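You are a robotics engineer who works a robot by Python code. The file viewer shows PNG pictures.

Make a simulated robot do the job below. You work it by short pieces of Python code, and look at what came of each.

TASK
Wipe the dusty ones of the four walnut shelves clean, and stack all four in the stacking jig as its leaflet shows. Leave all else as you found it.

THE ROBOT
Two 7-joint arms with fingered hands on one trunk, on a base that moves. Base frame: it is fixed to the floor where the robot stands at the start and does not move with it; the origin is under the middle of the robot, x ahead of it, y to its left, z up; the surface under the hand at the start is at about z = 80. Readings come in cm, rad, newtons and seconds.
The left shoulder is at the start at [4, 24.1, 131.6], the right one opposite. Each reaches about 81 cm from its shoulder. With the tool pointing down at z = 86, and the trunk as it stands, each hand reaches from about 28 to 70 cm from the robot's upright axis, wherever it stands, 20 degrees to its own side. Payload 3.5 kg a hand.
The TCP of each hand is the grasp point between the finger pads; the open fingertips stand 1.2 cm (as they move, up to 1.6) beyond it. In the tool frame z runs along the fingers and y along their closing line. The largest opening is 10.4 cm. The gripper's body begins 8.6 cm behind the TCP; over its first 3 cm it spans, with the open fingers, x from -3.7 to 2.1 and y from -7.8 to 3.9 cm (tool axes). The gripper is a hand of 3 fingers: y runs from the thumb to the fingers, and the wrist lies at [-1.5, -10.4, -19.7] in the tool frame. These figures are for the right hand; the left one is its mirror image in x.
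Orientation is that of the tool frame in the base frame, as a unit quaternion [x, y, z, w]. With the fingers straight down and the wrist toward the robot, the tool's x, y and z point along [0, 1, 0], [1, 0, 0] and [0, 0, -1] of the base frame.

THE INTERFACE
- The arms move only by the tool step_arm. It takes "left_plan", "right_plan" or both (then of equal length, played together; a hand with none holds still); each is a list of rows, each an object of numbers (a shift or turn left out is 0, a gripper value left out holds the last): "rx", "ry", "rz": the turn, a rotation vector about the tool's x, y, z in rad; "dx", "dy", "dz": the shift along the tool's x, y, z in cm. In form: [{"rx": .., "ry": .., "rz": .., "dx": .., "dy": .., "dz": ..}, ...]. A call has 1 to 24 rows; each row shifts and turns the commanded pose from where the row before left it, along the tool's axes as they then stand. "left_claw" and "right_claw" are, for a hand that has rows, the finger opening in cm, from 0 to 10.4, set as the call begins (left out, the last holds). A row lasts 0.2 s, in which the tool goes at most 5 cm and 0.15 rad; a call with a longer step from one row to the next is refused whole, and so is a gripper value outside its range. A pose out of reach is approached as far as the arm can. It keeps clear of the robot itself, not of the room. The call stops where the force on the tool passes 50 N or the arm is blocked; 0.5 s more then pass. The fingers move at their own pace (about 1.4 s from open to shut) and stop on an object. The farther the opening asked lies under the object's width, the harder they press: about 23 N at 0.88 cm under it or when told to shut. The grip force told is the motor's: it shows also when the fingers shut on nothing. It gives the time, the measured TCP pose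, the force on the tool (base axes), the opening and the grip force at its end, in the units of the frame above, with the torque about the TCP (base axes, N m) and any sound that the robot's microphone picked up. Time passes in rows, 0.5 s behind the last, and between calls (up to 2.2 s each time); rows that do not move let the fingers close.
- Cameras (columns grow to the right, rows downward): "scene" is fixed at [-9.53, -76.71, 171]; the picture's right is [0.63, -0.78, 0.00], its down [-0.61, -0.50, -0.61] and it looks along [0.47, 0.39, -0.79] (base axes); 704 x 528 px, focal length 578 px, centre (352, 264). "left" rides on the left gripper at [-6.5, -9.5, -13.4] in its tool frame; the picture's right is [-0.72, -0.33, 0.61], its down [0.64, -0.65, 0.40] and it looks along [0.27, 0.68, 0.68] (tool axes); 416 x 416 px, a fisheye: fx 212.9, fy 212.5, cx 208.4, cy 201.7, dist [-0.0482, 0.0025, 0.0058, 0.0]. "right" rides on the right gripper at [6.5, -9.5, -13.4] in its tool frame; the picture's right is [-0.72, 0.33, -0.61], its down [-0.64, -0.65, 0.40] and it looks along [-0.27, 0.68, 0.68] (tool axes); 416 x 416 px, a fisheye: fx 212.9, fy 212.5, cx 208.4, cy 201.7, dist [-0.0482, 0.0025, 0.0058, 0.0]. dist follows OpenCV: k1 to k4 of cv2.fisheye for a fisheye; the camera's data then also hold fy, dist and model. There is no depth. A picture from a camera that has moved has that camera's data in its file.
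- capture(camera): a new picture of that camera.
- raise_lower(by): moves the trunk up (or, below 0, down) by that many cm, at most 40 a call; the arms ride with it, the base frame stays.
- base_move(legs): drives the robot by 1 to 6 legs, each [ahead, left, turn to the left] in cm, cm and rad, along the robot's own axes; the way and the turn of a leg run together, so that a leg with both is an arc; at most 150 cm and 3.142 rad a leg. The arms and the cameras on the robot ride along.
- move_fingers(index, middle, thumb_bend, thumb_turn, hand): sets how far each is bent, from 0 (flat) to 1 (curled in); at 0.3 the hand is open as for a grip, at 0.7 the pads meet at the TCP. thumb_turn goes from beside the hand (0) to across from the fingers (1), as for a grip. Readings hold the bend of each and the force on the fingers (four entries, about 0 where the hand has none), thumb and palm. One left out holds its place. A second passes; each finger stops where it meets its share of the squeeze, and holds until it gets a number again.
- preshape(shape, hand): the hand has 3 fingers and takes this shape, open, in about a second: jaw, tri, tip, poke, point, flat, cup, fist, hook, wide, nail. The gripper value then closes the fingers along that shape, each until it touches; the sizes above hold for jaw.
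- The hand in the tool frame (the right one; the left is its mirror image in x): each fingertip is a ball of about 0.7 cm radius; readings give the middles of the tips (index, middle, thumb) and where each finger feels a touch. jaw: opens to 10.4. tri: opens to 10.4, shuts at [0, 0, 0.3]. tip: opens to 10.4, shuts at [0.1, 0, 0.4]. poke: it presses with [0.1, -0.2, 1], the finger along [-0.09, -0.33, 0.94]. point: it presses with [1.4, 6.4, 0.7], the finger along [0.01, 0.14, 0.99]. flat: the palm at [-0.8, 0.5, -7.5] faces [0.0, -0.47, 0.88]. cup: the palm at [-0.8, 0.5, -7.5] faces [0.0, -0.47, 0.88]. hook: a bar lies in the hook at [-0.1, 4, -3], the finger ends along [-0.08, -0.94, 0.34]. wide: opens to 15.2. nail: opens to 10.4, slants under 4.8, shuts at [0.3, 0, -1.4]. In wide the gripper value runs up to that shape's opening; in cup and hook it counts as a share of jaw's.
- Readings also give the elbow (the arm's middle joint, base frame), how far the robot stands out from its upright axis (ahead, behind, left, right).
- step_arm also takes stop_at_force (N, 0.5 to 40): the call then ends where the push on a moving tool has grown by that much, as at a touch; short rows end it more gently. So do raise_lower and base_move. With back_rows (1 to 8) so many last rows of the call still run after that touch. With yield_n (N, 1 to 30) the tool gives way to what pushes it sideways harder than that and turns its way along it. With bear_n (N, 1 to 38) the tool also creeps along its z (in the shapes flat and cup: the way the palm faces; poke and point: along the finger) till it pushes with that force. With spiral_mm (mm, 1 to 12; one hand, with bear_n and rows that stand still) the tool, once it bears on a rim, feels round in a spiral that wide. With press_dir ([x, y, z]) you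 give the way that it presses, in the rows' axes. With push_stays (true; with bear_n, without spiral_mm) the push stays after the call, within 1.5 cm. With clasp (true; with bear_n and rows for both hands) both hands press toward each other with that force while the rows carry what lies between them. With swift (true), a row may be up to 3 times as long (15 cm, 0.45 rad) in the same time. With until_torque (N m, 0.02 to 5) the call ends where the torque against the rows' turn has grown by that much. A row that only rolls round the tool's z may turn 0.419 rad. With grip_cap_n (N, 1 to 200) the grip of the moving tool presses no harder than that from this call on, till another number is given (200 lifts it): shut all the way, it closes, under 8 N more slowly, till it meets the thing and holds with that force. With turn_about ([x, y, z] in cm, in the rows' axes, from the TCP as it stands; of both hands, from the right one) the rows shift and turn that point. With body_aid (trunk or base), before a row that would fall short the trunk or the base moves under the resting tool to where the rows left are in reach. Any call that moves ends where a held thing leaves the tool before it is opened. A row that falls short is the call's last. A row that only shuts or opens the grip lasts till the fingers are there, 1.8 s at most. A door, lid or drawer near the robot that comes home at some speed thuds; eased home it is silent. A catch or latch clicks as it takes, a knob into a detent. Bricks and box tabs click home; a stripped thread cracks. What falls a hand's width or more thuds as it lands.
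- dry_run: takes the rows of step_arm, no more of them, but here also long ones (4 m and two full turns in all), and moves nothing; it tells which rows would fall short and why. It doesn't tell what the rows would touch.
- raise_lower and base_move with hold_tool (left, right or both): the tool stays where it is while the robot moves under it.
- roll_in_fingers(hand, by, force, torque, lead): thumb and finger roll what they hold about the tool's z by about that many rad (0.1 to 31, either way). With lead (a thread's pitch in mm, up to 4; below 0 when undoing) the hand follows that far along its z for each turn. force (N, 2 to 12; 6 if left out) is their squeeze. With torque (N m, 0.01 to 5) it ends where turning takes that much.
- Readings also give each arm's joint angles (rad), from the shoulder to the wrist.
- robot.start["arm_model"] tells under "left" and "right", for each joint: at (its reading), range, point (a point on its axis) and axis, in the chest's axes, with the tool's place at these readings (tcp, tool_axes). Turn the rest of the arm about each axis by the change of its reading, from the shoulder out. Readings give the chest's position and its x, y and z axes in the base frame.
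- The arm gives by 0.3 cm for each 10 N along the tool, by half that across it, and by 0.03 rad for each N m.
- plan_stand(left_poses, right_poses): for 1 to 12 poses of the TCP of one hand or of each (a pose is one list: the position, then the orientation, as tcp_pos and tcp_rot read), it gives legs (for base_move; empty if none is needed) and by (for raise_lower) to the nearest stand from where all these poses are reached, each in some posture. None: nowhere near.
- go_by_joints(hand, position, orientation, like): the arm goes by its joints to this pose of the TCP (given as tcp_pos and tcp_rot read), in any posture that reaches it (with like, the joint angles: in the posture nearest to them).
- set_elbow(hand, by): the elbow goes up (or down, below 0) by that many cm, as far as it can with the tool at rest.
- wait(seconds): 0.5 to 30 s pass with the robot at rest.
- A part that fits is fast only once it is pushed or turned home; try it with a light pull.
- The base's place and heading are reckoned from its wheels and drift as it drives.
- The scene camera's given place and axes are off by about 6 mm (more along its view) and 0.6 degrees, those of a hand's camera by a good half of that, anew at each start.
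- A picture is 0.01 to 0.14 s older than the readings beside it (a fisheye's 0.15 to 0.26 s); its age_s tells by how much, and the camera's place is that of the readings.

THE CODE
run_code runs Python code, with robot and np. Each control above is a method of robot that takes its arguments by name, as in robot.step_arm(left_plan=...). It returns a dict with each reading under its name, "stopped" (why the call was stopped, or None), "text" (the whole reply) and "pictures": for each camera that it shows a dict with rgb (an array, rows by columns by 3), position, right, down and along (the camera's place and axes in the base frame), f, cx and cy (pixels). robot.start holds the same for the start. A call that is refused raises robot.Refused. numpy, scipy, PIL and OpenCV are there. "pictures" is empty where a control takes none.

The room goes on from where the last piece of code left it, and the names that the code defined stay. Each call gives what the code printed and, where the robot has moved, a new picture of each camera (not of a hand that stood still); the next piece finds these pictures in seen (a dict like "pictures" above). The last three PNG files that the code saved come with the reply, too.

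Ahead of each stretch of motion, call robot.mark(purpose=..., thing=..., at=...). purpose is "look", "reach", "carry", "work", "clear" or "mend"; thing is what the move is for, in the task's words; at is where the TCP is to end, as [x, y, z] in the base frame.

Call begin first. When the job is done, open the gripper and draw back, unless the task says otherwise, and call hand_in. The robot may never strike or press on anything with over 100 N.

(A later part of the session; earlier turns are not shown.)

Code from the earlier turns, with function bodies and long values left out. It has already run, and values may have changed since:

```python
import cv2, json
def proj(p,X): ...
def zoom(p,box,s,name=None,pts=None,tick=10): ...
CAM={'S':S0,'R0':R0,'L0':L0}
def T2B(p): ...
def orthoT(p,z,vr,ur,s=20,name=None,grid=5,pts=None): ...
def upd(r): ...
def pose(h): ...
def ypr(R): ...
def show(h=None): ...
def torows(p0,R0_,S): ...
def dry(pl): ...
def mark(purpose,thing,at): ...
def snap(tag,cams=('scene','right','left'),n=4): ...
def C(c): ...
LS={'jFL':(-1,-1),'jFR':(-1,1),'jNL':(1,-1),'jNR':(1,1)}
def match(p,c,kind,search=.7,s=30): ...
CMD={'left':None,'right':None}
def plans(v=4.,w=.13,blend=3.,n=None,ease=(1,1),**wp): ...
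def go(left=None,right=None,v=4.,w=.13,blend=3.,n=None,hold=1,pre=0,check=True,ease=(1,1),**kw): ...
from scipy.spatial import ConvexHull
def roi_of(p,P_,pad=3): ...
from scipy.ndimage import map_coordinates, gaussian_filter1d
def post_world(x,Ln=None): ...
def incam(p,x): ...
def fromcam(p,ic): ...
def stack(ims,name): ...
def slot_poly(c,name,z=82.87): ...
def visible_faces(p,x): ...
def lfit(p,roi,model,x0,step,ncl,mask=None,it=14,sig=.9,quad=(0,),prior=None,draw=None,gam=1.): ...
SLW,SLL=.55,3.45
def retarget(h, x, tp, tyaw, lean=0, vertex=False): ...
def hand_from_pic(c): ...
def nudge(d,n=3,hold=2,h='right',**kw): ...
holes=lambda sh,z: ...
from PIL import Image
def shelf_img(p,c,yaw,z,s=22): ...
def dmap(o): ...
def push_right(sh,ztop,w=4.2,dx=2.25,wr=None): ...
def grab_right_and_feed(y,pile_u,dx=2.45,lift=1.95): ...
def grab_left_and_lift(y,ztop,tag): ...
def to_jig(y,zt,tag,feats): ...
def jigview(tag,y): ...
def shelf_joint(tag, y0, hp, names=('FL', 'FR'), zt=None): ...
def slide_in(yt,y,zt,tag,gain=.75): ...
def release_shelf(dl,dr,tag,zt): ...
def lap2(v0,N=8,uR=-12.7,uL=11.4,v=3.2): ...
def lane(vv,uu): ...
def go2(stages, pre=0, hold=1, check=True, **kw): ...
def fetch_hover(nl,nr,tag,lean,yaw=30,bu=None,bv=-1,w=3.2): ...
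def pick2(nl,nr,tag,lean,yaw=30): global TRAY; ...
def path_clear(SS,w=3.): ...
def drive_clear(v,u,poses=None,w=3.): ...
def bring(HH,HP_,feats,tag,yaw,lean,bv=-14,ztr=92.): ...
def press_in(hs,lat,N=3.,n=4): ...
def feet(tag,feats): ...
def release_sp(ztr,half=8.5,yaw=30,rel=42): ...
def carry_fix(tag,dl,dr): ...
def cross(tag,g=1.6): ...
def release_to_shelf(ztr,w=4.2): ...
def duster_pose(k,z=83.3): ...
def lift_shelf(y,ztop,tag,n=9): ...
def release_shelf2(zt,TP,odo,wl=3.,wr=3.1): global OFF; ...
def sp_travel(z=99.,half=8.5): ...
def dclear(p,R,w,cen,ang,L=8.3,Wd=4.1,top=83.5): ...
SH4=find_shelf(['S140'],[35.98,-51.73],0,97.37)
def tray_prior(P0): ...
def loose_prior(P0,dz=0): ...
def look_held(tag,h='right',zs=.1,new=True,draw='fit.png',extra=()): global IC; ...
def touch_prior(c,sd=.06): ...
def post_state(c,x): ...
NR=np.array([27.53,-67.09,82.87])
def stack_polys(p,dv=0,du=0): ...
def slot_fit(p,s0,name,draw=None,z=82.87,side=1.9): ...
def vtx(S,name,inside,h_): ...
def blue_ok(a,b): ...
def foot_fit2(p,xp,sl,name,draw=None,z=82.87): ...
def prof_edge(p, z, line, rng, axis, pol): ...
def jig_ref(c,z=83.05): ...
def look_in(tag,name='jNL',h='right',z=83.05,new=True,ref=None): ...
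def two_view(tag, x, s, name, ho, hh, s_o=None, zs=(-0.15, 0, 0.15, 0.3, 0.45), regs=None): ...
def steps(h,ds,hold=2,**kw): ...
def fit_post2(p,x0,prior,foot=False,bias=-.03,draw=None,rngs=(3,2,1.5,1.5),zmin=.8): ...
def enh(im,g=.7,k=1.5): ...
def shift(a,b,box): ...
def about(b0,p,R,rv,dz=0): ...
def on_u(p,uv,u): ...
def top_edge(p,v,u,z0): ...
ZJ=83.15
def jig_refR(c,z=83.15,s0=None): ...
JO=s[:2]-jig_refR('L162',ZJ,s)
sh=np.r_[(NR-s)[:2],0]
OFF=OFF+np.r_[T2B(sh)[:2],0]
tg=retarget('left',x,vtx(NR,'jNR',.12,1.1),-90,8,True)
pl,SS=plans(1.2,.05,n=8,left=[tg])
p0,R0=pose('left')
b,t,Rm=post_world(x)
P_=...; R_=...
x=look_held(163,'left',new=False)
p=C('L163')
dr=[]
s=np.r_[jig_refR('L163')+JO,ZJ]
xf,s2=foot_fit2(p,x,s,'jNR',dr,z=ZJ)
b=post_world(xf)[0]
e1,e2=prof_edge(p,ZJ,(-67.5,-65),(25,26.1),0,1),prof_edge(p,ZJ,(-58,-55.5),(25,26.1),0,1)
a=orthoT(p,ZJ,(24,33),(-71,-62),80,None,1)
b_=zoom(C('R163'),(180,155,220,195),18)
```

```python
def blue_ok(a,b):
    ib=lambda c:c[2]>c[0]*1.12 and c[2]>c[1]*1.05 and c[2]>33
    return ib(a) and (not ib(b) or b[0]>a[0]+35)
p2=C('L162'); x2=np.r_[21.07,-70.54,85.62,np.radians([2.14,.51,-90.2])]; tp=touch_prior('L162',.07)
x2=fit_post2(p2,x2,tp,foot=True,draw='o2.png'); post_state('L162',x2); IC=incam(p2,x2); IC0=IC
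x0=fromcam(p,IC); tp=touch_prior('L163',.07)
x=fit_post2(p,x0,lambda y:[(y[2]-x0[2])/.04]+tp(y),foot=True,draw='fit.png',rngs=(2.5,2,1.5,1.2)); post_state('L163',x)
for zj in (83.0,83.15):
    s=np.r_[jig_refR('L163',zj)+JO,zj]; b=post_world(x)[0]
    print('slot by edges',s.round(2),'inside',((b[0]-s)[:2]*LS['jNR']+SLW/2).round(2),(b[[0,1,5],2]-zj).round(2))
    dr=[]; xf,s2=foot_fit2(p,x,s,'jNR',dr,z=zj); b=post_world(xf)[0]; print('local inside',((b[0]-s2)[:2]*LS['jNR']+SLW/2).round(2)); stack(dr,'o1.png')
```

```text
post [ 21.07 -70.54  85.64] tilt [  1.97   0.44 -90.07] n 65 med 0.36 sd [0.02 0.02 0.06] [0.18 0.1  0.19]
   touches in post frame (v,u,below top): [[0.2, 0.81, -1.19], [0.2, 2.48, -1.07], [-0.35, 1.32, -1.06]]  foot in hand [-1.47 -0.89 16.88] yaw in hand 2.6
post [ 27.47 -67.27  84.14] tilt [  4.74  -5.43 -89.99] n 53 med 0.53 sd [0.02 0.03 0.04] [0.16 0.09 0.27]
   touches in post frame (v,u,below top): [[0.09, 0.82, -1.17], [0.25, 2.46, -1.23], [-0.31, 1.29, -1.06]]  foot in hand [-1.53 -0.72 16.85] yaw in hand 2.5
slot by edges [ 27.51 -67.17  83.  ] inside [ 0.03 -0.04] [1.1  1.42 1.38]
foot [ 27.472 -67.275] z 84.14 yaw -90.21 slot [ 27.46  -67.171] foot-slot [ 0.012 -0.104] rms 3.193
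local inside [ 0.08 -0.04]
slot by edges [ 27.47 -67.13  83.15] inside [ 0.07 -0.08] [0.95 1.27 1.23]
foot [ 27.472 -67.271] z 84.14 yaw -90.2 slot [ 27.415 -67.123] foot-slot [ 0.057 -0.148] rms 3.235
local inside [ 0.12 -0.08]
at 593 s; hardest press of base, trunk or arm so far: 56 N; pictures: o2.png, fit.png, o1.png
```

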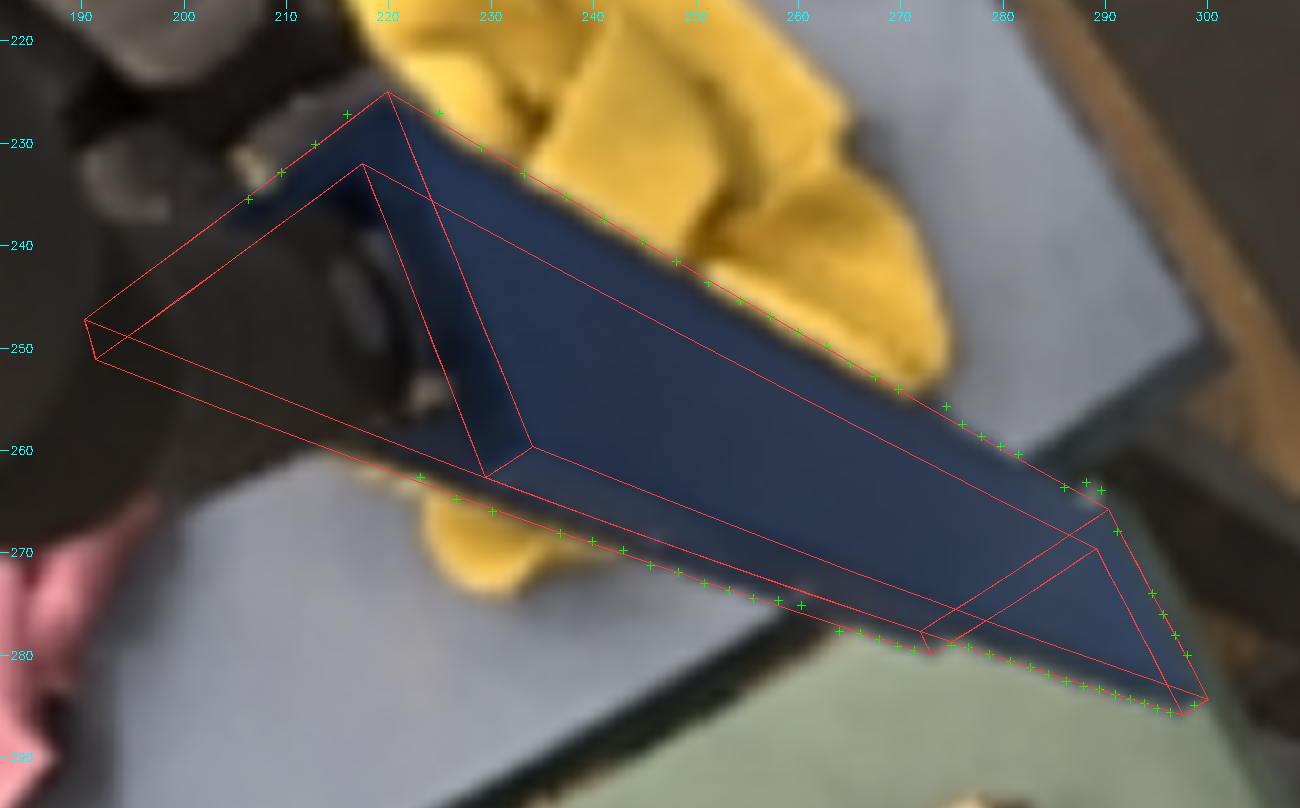

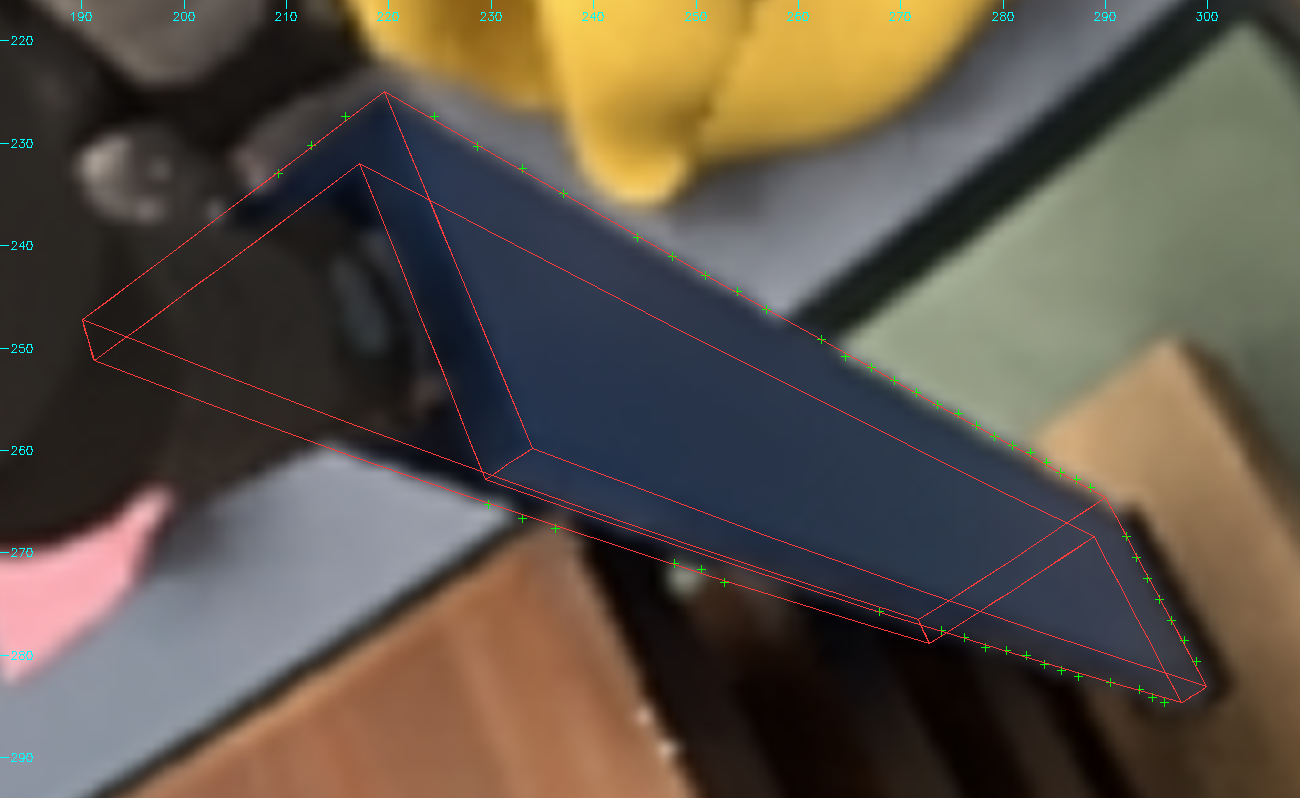

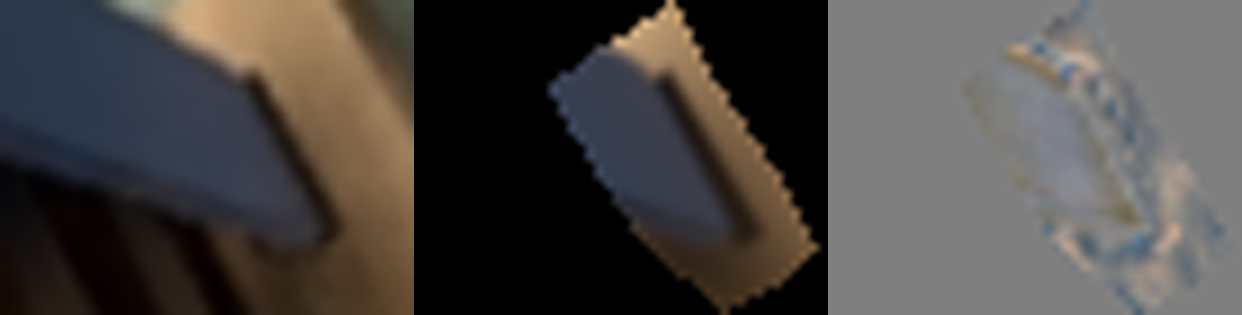

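```python
def side_view(c,x,s,name,so,zj,zo=82.9,draw=None):
    p=C(c); so=np.r_[so[:2],zo]; xx=np.array(x[:6]); xx[:2]+=so[:2]-s[:2]; xx[2]+=zo-zj
    sp=slot_poly(so,name,zo); b=post_world(xx)[0]; roi=roi_of(p,np.vstack([b,sp]),5)
    m=np.zeros((roi[3]-roi[1],roi[2]-roi[0]),np.uint8); allp=np.vstack([proj(p,T2B(b[[0,1]])),proj(p,T2B(sp))])-roi[:2]
    cv2.fillPoly(m,[np.round(allp[ConvexHull(allp).vertices]).astype(np.int32)],1); m=cv2.dilate(m,cv2.getStructuringElement(cv2.MORPH_ELLIPSE,(7,7)))
    def model(y):
        x2=np.array(xx); x2[:3]+=[y[0]+y[2]-so[0],y[3]-so[1],y[1]]; x2[5]+=y[4]; return [(slot_poly(y[2:4],name,zo),1)]+visible_faces(p,x2)
    y,rms=lfit(p,roi,model,np.r_[0,0,so[:2],0],[.04,.04,.04,.06,.02],8,m,draw=draw,prior=lambda y:[y[4]/.02])
    print('holder: inside',((post_world(x)[0][0]-s)[:2]*LS[name]+SLW/2).round(2),'gap',(post_world(x)[0][0,2]-zj).round(2),'| side view: dv,dz',y[:2].round(3),'dyaw',np.degrees(y[4]).round(1),'slot',y[2:4].round(2),round(rms,2))
    return y
dr=[]
for zj in (83.0,83.15):
    s=np.r_[jig_refR('L163',zj)+JO,zj]; side_view('R163',x,s,'jNR',np.array([27.6,-67.1]),zj,draw=dr)
stack(dr,'o1.png')
```

```text
holder: inside [ 0.03 -0.04] gap 1.1 | side view: dv,dz [-0.004  0.166] dyaw 1.5 slot [ 27.54 -67.38] 4.31
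holder: inside [ 0.07 -0.08] gap 0.95 | side view: dv,dz [-0.027  0.326] dyaw 2.2 slot [ 27.55 -67.38] 4.3
at 593 s; hardest press of base, trunk or arm so far: 56 N; pictures: o1.png
```

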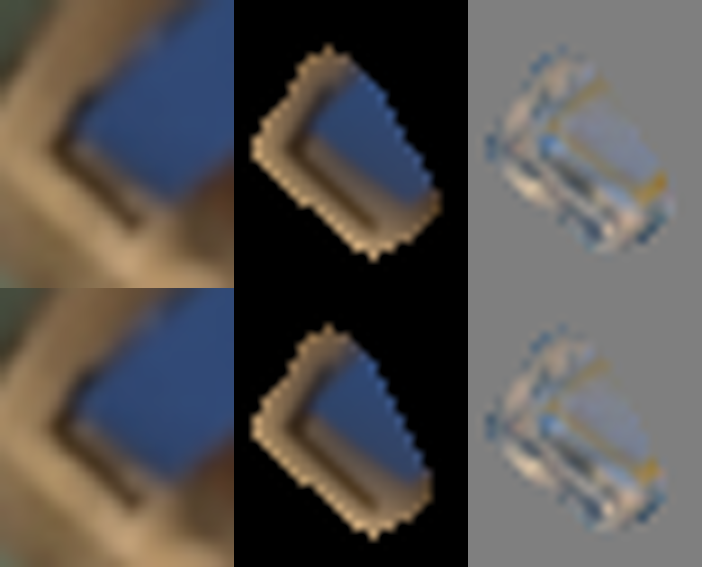

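```python
ZJ=83.0
r=nudge((.1,.11,-1.03),n=5,h='left'); show('left')
def look_R(tag,zs=.04,foot=True):
    global IC
    snap(tag,('left','right'),10); c='L%d'%tag; p=C(c); x0=fromcam(p,IC); tp=touch_prior(c,.07)
    x=fit_post2(p,x0,lambda y:[(y[2]-x0[2])/zs]+tp(y),foot=foot,draw='fit.png',rngs=(3,2,1.5,1.2)); post_state(c,x)
    s=np.r_[jig_refR(c,ZJ)+JO,ZJ]; b=post_world(x)[0]
    print('hand',hand_from_pic(c)[0].round(2),'slot',s.round(2),'inside',((b[0]-s)[:2]*LS['jNR']+SLW/2).round(2),(b[[0,1,5],2]-ZJ).round(2))
    a=orthoT(p,ZJ,(24,33),(-71,-62),80,None,1); b_=enh(zoom(C('R%d'%tag),(185,157,215,187),24)); Image.fromarray(np.hstack([a,b_])).save('a.png'); return x,s
IC=incam(C('L163'),x)
x,s=look_R(164)
```

```text
left [ 27.45 -68.75 100.1 ] ypr [-87.7   6.2  -2.7] F [ 0.6  0.9 -0.8] Tq [-0.02, -0.01, -0.03] open 0.0 grip 8.8 ff [6.0, 2.3, 0.0, 0.0, 8.3, 0.1]
    q [0.993, 0.672, -0.956, 1.653, 1.433, -1.265, -0.81] elbow [  5.1 -42.1 116. ]
    stopped: None t 594.2 ['left_touch: [[-0.68, -0.01, 0.35], [1.08, 0.06, 0.43], [-0.1, -0.57, 0.3]]']
post [ 27.79 -67.6   83.16] tilt [  3.41  -5.91 -91.85] n 69 med 0.82 sd [0.03 0.05 0.07] [0.23 0.14 0.4 ]
   touches in post frame (v,u,below top): [[0.08, 0.68, -1.05], [0.02, 2.44, -1.13], [-0.52, 1.21, -1.0]]  foot in hand [-1.36 -0.25 16.95] yaw in hand 4.3
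hand [ 27.39 -68.69 100.12] slot [ 27.64 -67.28  83.  ] inside [ 0.21 -0.25] [0.12 0.46 0.33]
at 594 s; hardest press of base, trunk or arm so far: 56 N; pictures: scene, left, fit.png, a.png
```

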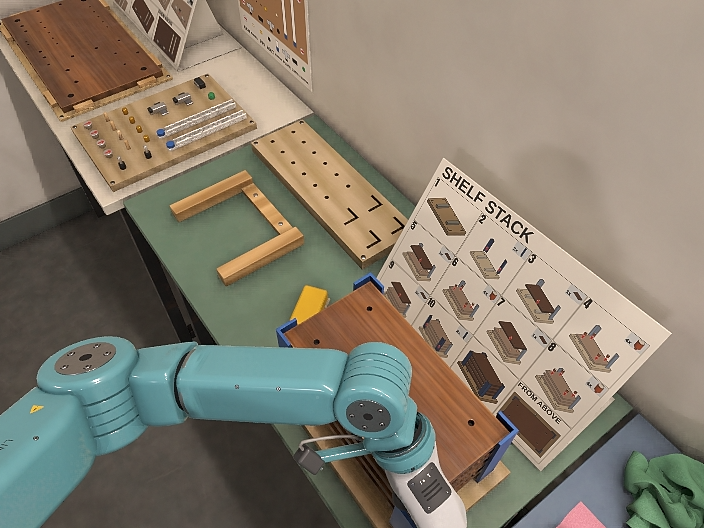

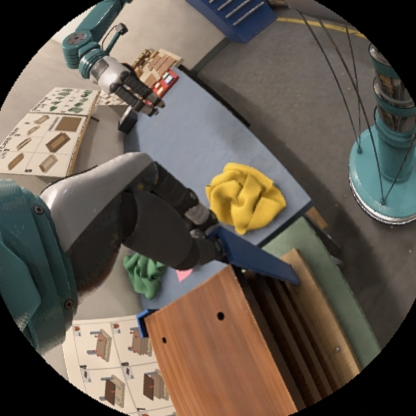

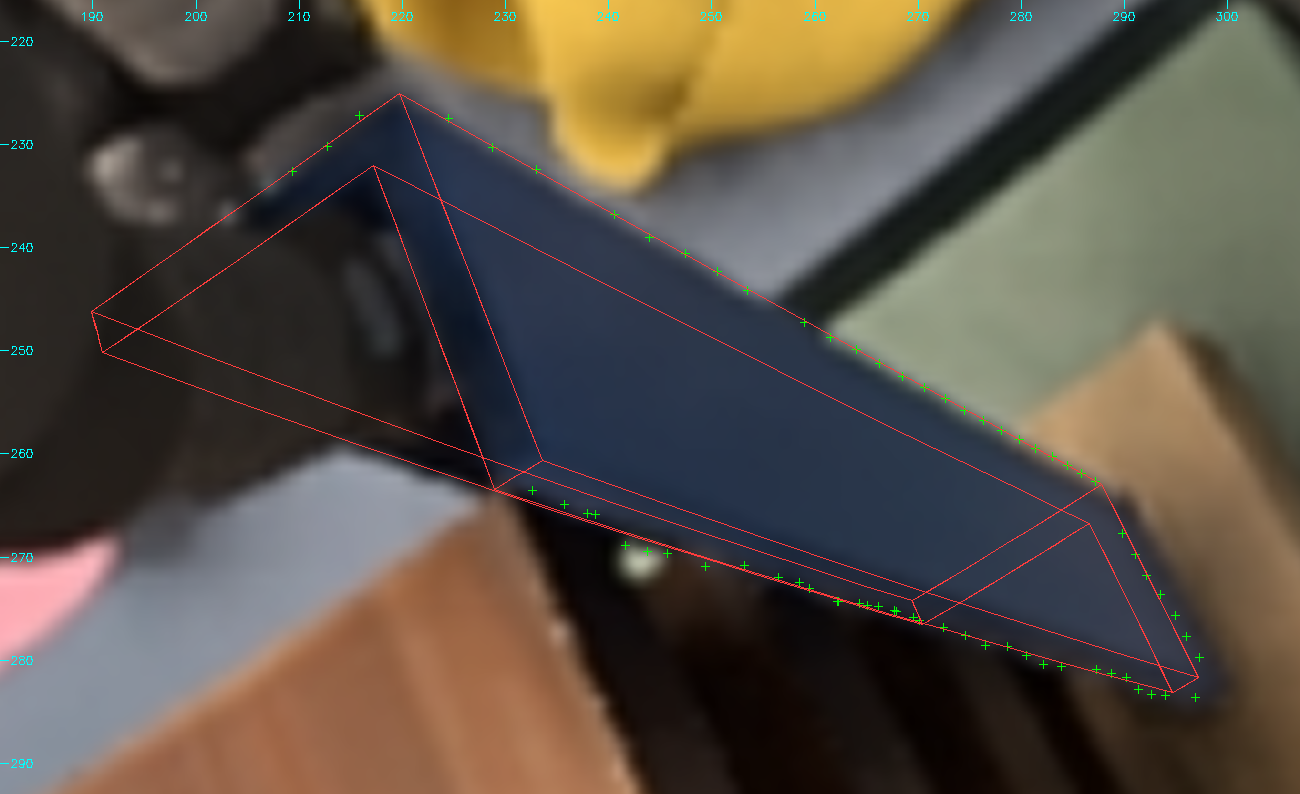

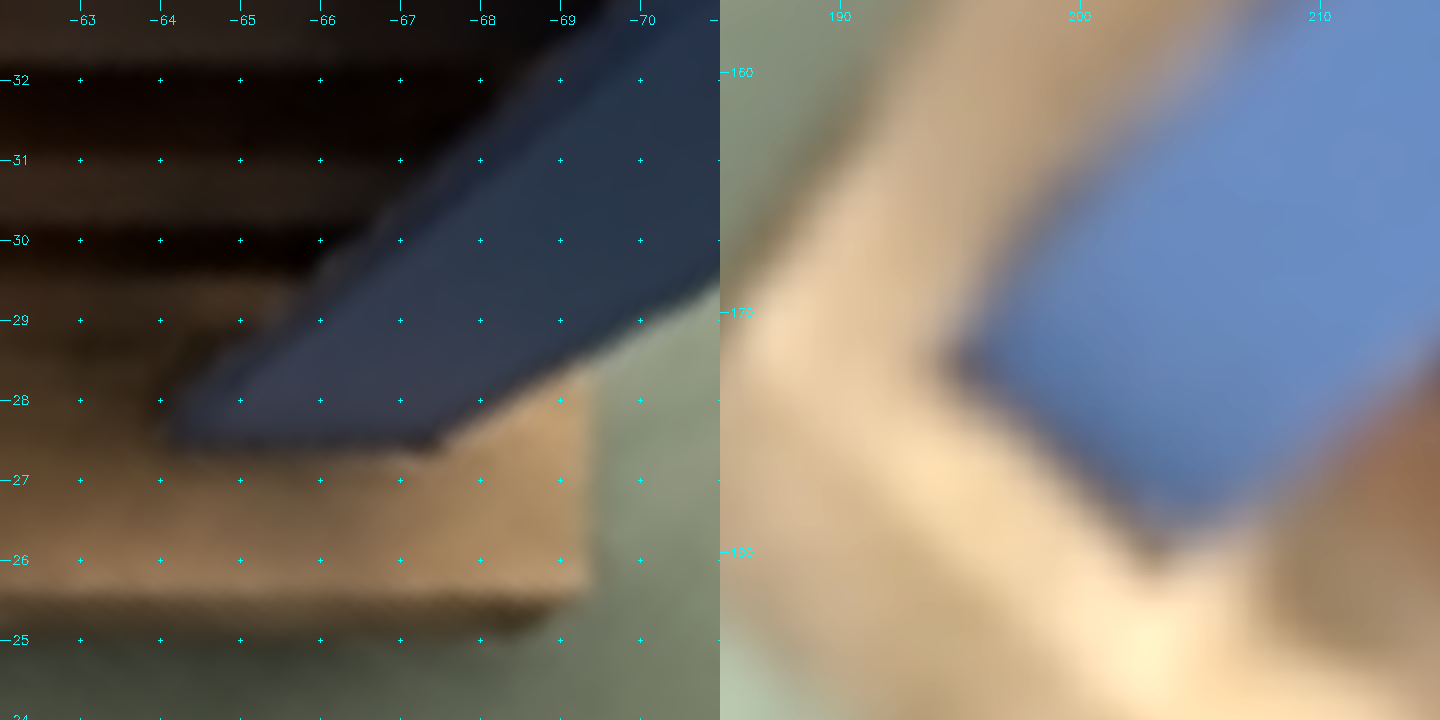

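```python
mark('work','front post',(28.9,-67.25,98.9))
CMD['left']=None
p0,R0=pose('left'); pp,_=hand_from_pic('L164'); b0=np.array([27.45,-67.45,83.12])+p0-pp
S=[]
for a,d in ((-.8,(.02,.01,0)),(-1.6,(.05,.02,-.04)),(-2.,(.06,.03,-.14)),(-2.,(.06,.03,-.27)),(-2.,(.06,.03,-.4))):
    P_,R_=about(b0,p0,R0,np.radians([0,0,a])); S.append((P_+d,R_))
r=upd(robot.step_arm(left_plan=torows(p0,R0,S)+[{'dx':0.}]*2)); show('left')
x,s=look_R(165)
```

```text
left [ 27.44 -68.73 100.02] ypr [-89.3   6.1  -2.8] F [-0.4 -0.5  2.8] Tq [0.0, 0.0, 0.02] open 0.0 grip 9.0 ff [6.5, 2.4, 0.0, 0.0, 9.0, 0.1]
    q [0.993, 0.667, -0.956, 1.635, 1.449, -1.272, -0.853] elbow [  4.8 -41.9 115.9]
    stopped: None t 595.8 ['left_touch: [[-0.62, -0.01, 0.44], [1.08, 0.13, 0.44], [-0.05, -0.55, 0.36]]']
post [ 27.97 -67.52  82.46] tilt [  4.93  -5.6  -95.22] n 72 med 0.59 sd [0.03 0.05 0.08] [0.27 0.18 0.2 ]
   touches in post frame (v,u,below top): [[-0.4, 0.45, -0.56], [-0.44, 2.15, -0.53], [-1.0, 0.96, -0.49]]  foot in hand [-1.28 -0.3  17.53] yaw in hand 6.1
hand [ 27.35 -68.65  99.99] slot [ 27.62 -67.25  83.  ] inside [ 0.4  -0.19] [-0.58 -0.28 -0.27]
at 596 s; hardest press of base, trunk or arm so far: 56 N; pictures: scene, fit.png, a.png
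```

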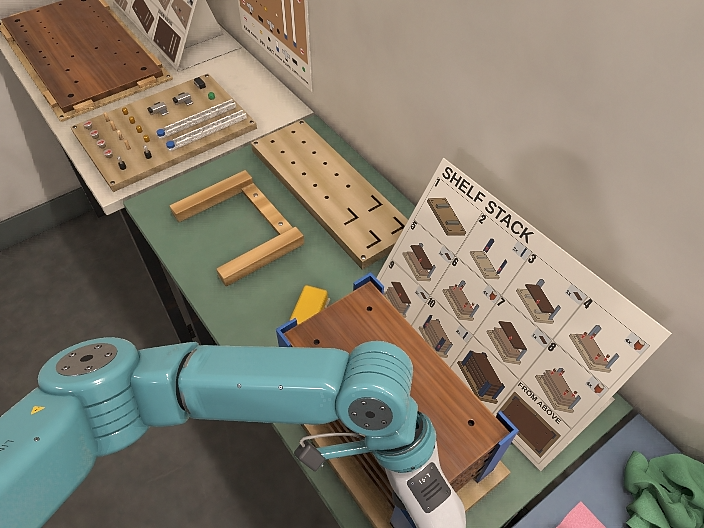

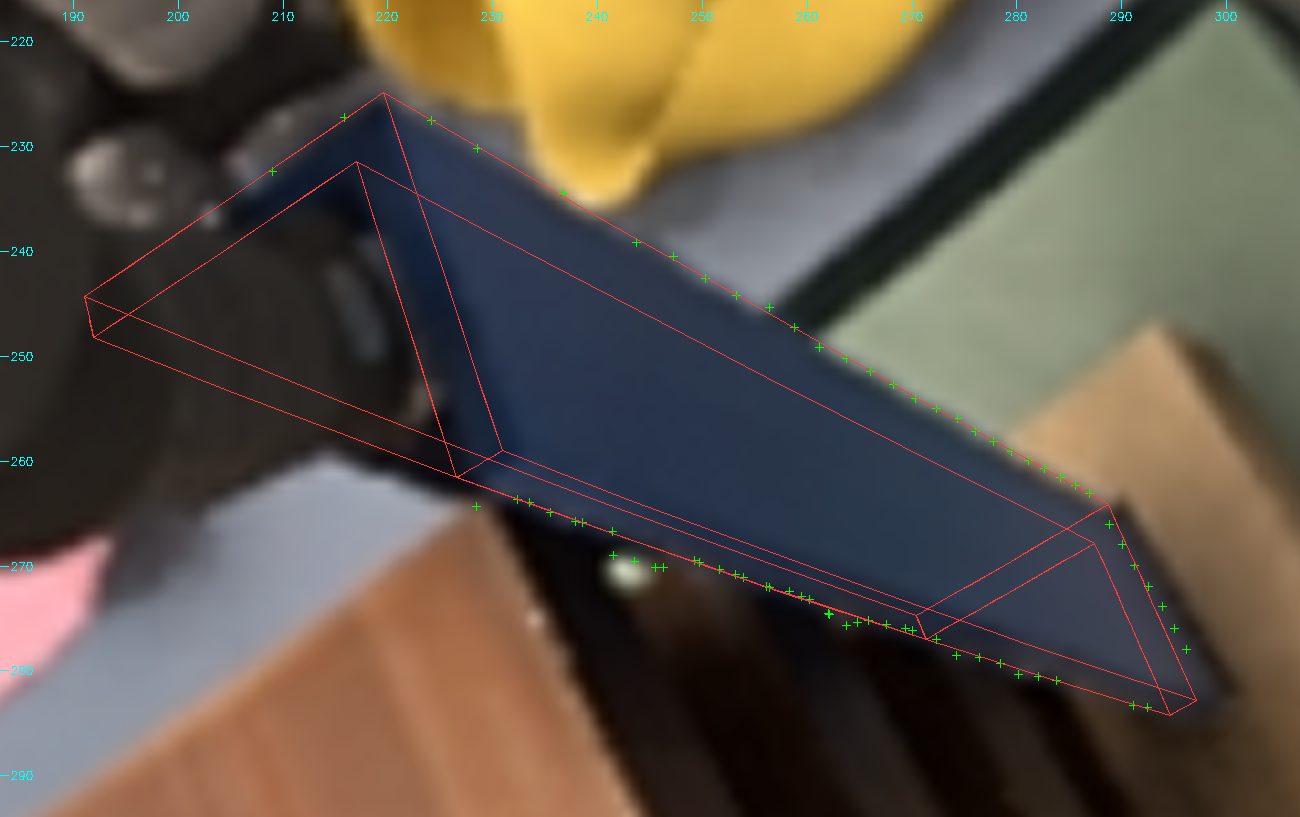

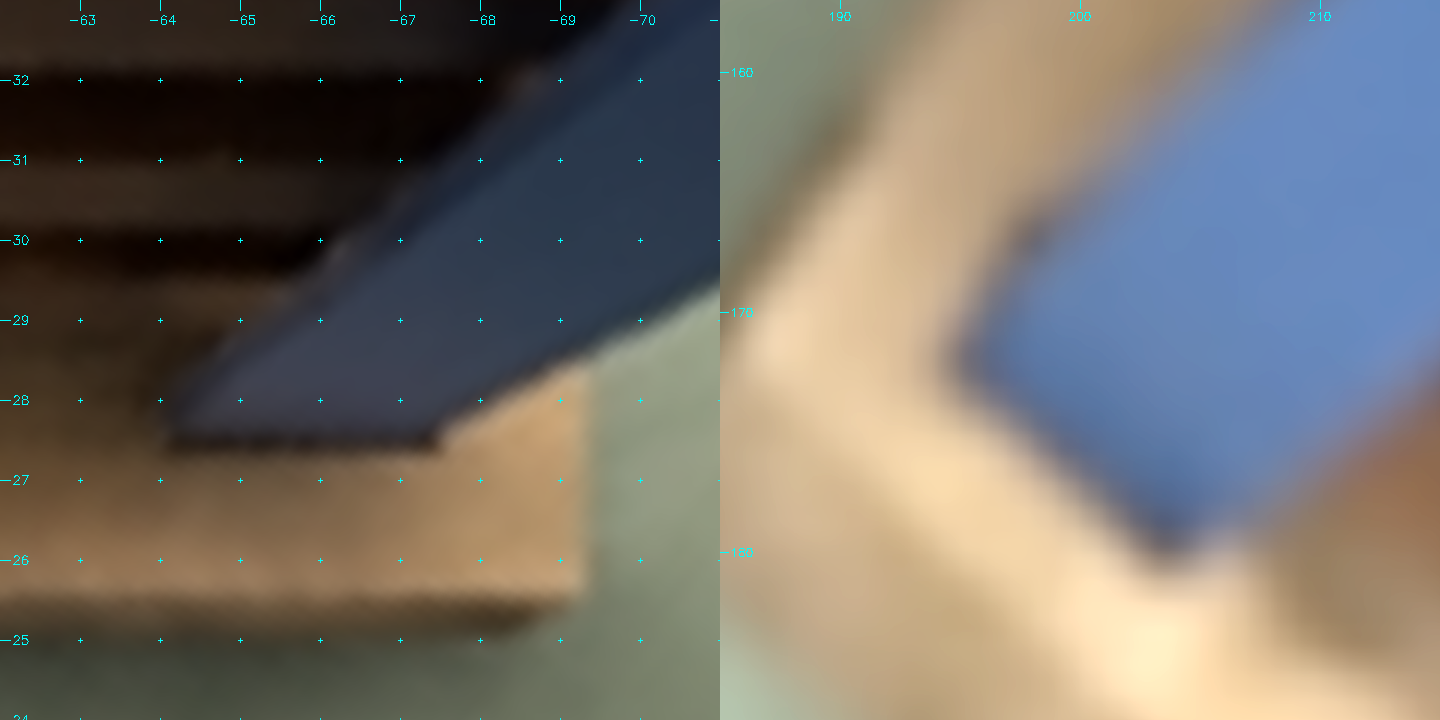

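```python
r=steps('left',[(-.04,-.02,.14),(-.05,-.02,.11),(-.05,-.02,.07),(0,0,0),(0,0,-.14),(0,0,-.16),(0,0,-.12)]); show('left')
def look_R(tag):
    snap(tag,('left','right'),10); c='L%d'%tag; p=C(c); s=np.r_[jig_refR(c,ZJ)+JO,ZJ]
    print('hand',hand_from_pic(c)[0].round(2),'slot',s.round(2),'outer corner',(s[:2]-SLW/2).round(2))
    a=orthoT(p,ZJ,(24,33),(-71,-62),80,None,1); b_=enh(zoom(C('R%d'%tag),(185,157,215,187),24)); Image.fromarray(np.hstack([a,b_])).save('a.png'); return s
s=look_R(166)
for t in (164,165,166): print(t,shift('R163','R%d'%t,(228,103,248,124)))
zoom(C('R166'),(170,80,290,190),8,'o1.png')
```

```text
left [ 27.35 -68.78  99.76] ypr [-89.3   6.2  -2.8] F [-1.1  0.7  5.5] Tq [0.02, -0.02, -0.02] open 0.0 grip 9.3 ff [6.7, 2.5, 0.0, 0.0, 9.1, 0.1]
    q [0.99, 0.667, -0.956, 1.642, 1.445, -1.271, -0.848] elbow [  4.8 -41.9 115.9]
    stopped: None t 597.7 ['left_touch: [[-0.62, 0.03, 0.45], [1.17, 0.07, 0.28], [-0.07, -0.54, 0.29]]']
hand [ 27.25 -68.75 100.01] slot [ 27.57 -67.3   83.  ] outer corner [ 27.3  -67.57]
164 (array([0., 0.]), np.float32(0.99))
165 (array([0.  , 0.17]), np.float32(0.99))
166 (array([0.  , 0.17]), np.float32(0.99))
at 598 s; hardest press of base, trunk or arm so far: 56 N; pictures: scene, a.png, o1.png
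```

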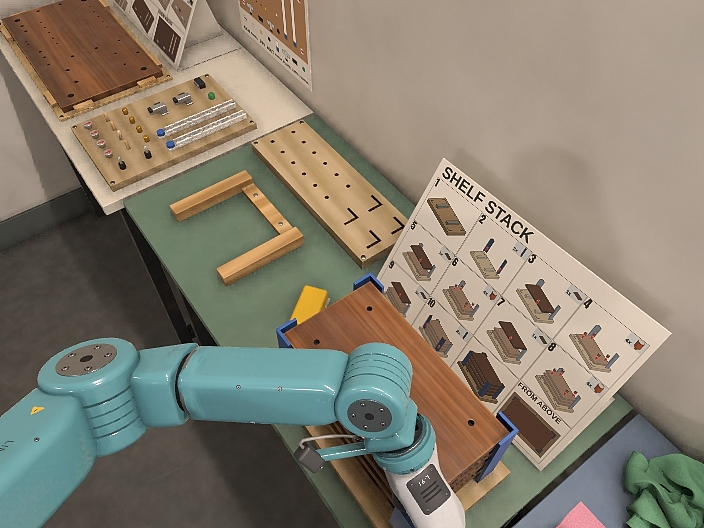

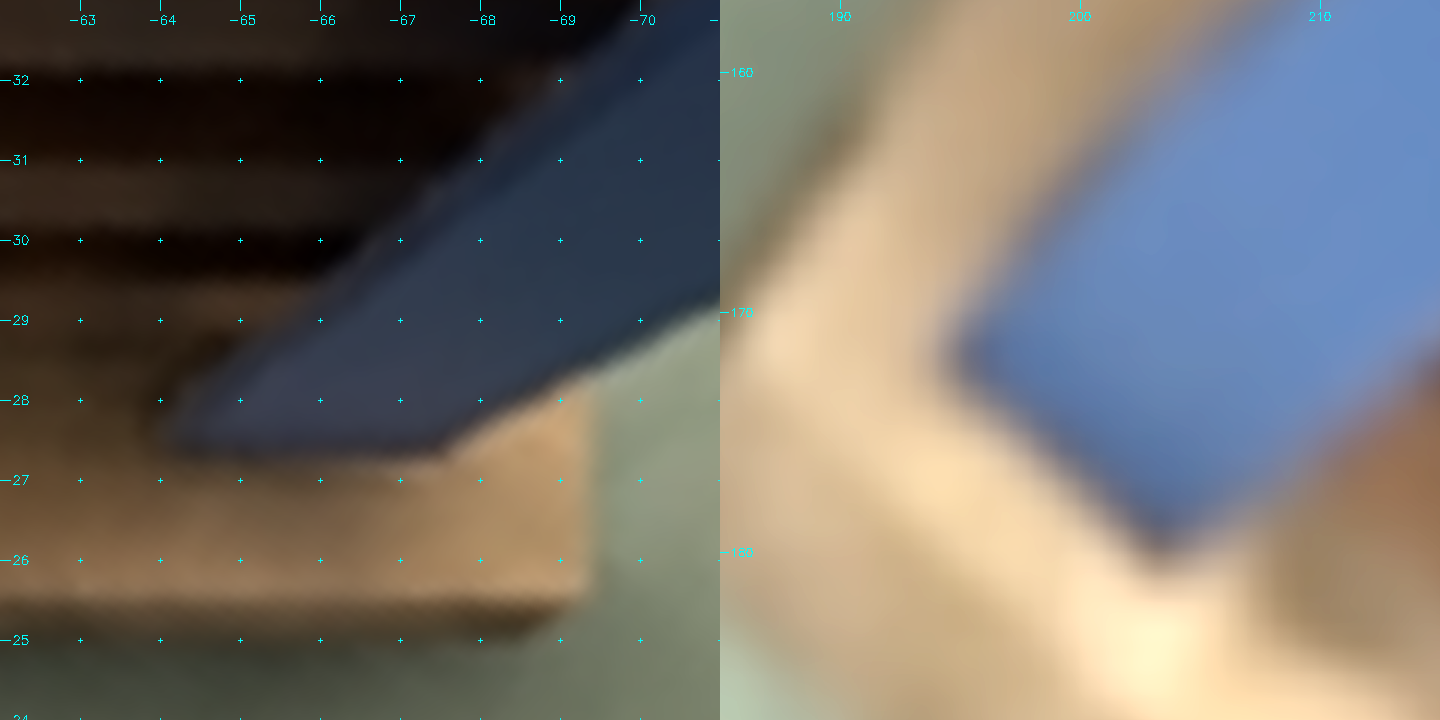

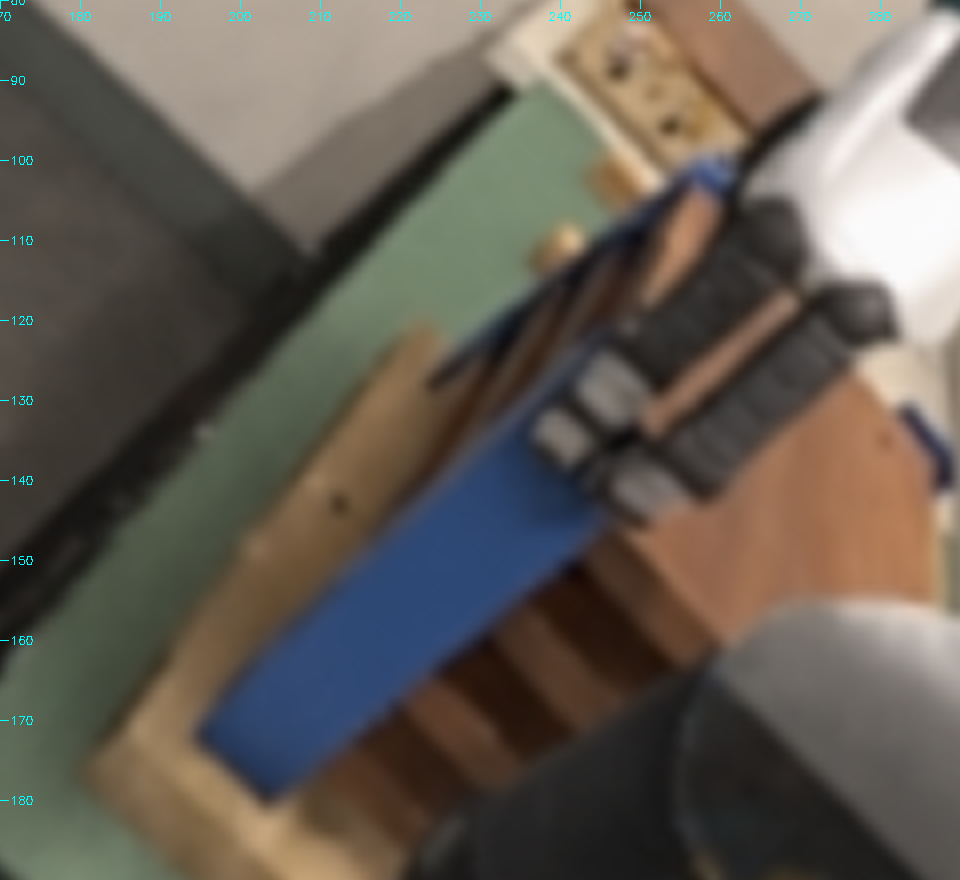

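```python
for t in (163,164,165): print(t,shift('R166','R%d'%t,(236,124,256,147)))
pr=C('R166'); X=np.array([27.3,-69.5,99.8]); print([ (proj(pr,T2B(X+d))-proj(pr,T2B(X))).round(2) for d in np.eye(3)],proj(pr,T2B(X)))
X=np.array([27.3,-67.5,83.]); print([ (proj(pr,T2B(X+d))-proj(pr,T2B(X))).round(2) for d in np.eye(3)],proj(pr,T2B(X)))
def ortho_lin(c,z,vr,ur,s=90):
    p=dict(C(c)); o=orthoT(p,z,vr,ur,s,None,1); return o
A=[enh(zoom(C('R%d'%t),(189,161,211,185),24,tick=0),.8,1.3) for t in (163,164,165,166)]
Image.fromarray(np.vstack([np.hstack(A[:2]),np.hstack(A[2:])])).save('a.png')
A=[]
for t in (163,164,165,166):
    c='L%d'%t; s=jig_refR(c,ZJ)+JO; im=enh(orthoT(C(c),ZJ,(s[0]-1,s[0]+2),(s[1]-1.3,s[1]+4.2),130,None,0),.75,2.)
    for a,b in (((-.275,-.275),(-.275,3.175)),((-.275,-.275),(1.8,-.275)),((-.275,3.175),(.275,3.175))):
        f=lambda q:(int((4.2-q[1])*130),int((2-q[0])*130)); cv2.line(im,f(a),f(b),(255,0,0),1)
    A.append(im)
Image.fromarray(np.vstack([np.hstack(A[:2]),np.hstack(A[2:])])).save('o1.png')
```

```text
163 (array([ 5.  , -2.83]), np.float32(0.93))
164 (array([ 1.17, -0.17]), np.float32(0.96))
165 (array([0.33, 0.17]), np.float32(0.98))
[array([3.49, 3.79]), array([ 0.83, -2.04]), array([ 3.87, -2.84])] [244.71320894 135.65030577]
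[array([2.97, 2.79]), array([ 1.45, -2.27]), array([ 2.54, -2.03])] [194.34440997 171.73091219]
at 598 s; hardest press of base, trunk or arm so far: 56 N; pictures: a.png, o1.png
```

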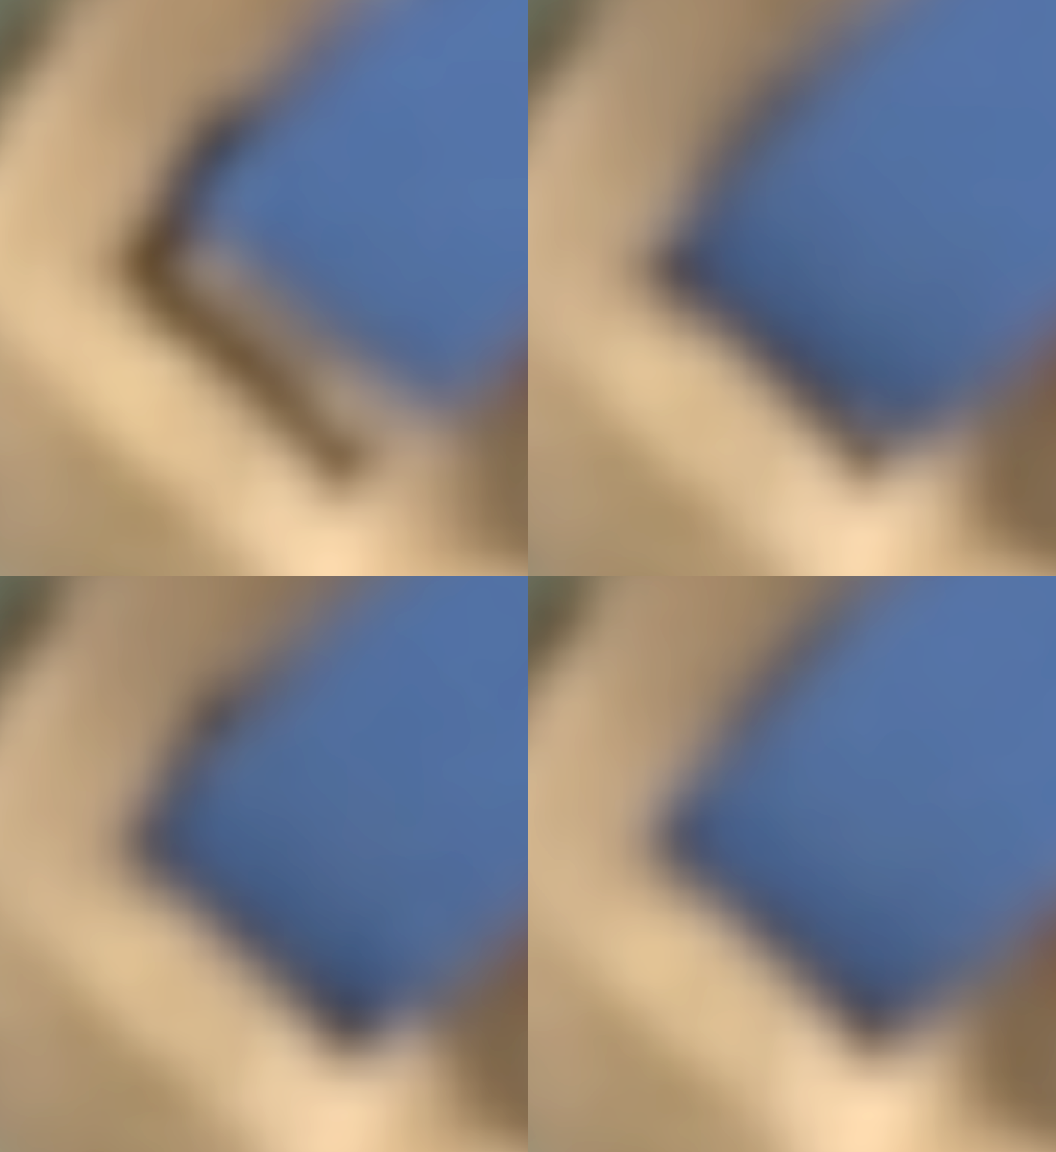

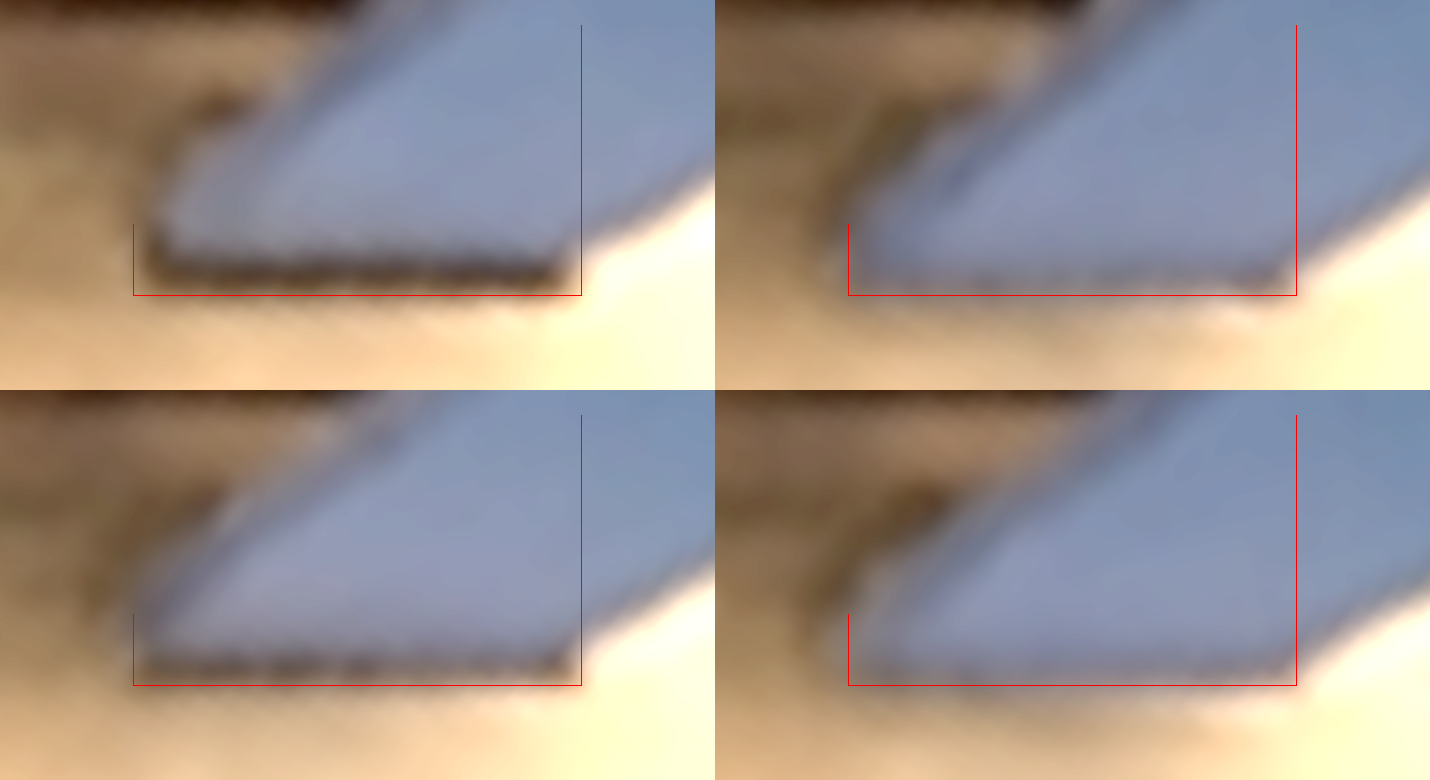

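```python
def prof(c,so,t,zo=82.9,axis=1,gam=2.2):
    p=C('R163') if c[0]=='R' else C(c); img=CAM[c]['rgb'].astype(float); k=np.arange(-2.2,2.2,.05); tt=t+np.linspace(-.3,.3,5)
    X=np.zeros((len(k),5,3)); X[...,axis]=so[axis]-SLW/2+k[:,None]; X[...,1-axis]=so[1-axis]+tt[None]; X[...,2]=zo
    if axis==1: X[...,0]+=np.maximum(k,0)[:,None]*.15
    uv=proj(p,T2B(X)); return k,np.stack([map_coordinates((img[...,i]/255)**gam,[uv[...,1],uv[...,0]],order=3).mean(1) for i in range(3)],1)
so=np.array([27.54,-67.38])
for gam in (2.2,1.):
  print('gam',gam)
  for t in (.5,1.2,1.9,2.6):
    o=[]
    for tag in (163,164,165,166):
        k,pf=prof('R%d'%tag,so,t,gam=gam); wood=pf[(k>-1.3)&(k<-.95)].mean(0); 
        post=prof('R166',so,t,gam=gam)[1][(k>1.2)&(k<1.8)].mean(0)
        m=(k>-1.1)&(k<1.5)
        # unmix: wood and post shares from red and blue, the rest is dark
        M=np.array([wood[[0,2]],post[[0,2]]]).T; ab=np.linalg.solve(M,pf[m][:,[0,2]].T); w_,p_=ab.sum(1)*.05
        o.append('%d wood-edge %.2f dark %.2f'%(tag,k[m][0]-.025+w_,m.sum()*.05-w_-p_))
    print(t,' | '.join(o))
# has the right camera stood still?
for t in (164,165,166): print(shift('R163','R%d'%t,(150,170,190,215)))
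```

```text
gam 2.2
0.5 163 wood-edge -0.05 dark 1.30 | 164 wood-edge -0.20 dark 0.84 | 165 wood-edge -0.19 dark 0.70 | 166 wood-edge -0.19 dark 0.58
1.2 163 wood-edge 0.04 dark 1.29 | 164 wood-edge -0.09 dark 0.73 | 165 wood-edge -0.11 dark 0.61 | 166 wood-edge -0.10 dark 0.55
1.9 163 wood-edge 0.11 dark 1.24 | 164 wood-edge -0.08 dark 0.77 | 165 wood-edge -0.10 dark 0.62 | 166 wood-edge -0.09 dark 0.56
2.6 163 wood-edge 0.14 dark 1.23 | 164 wood-edge -0.05 dark 0.80 | 165 wood-edge -0.12 dark 0.72 | 166 wood-edge -0.10 dark 0.73
gam 1.0
0.5 163 wood-edge 0.47 dark 0.83 | 164 wood-edge 0.04 dark 0.46 | 165 wood-edge 0.04 dark 0.37 | 166 wood-edge 0.03 dark 0.31
1.2 163 wood-edge 0.55 dark 0.80 | 164 wood-edge 0.13 dark 0.39 | 165 wood-edge 0.09 dark 0.32 | 166 wood-edge 0.10 dark 0.29
1.9 163 wood-edge 0.63 dark 0.75 | 164 wood-edge 0.16 dark 0.43 | 165 wood-edge 0.12 dark 0.33 | 166 wood-edge 0.12 dark 0.31
2.6 163 wood-edge 0.68 dark 0.76 | 164 wood-edge 0.26 dark 0.47 | 165 wood-edge 0.10 dark 0.42 | 166 wood-edge 0.15 dark 0.43
(array([0., 0.]), np.float32(1.0))
(array([0., 0.]), np.float32(1.0))
(array([0., 0.]), np.float32(1.0))
at 598 s; hardest press of base, trunk or arm so far: 56 N; pictures: none, as the robot has not moved
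```

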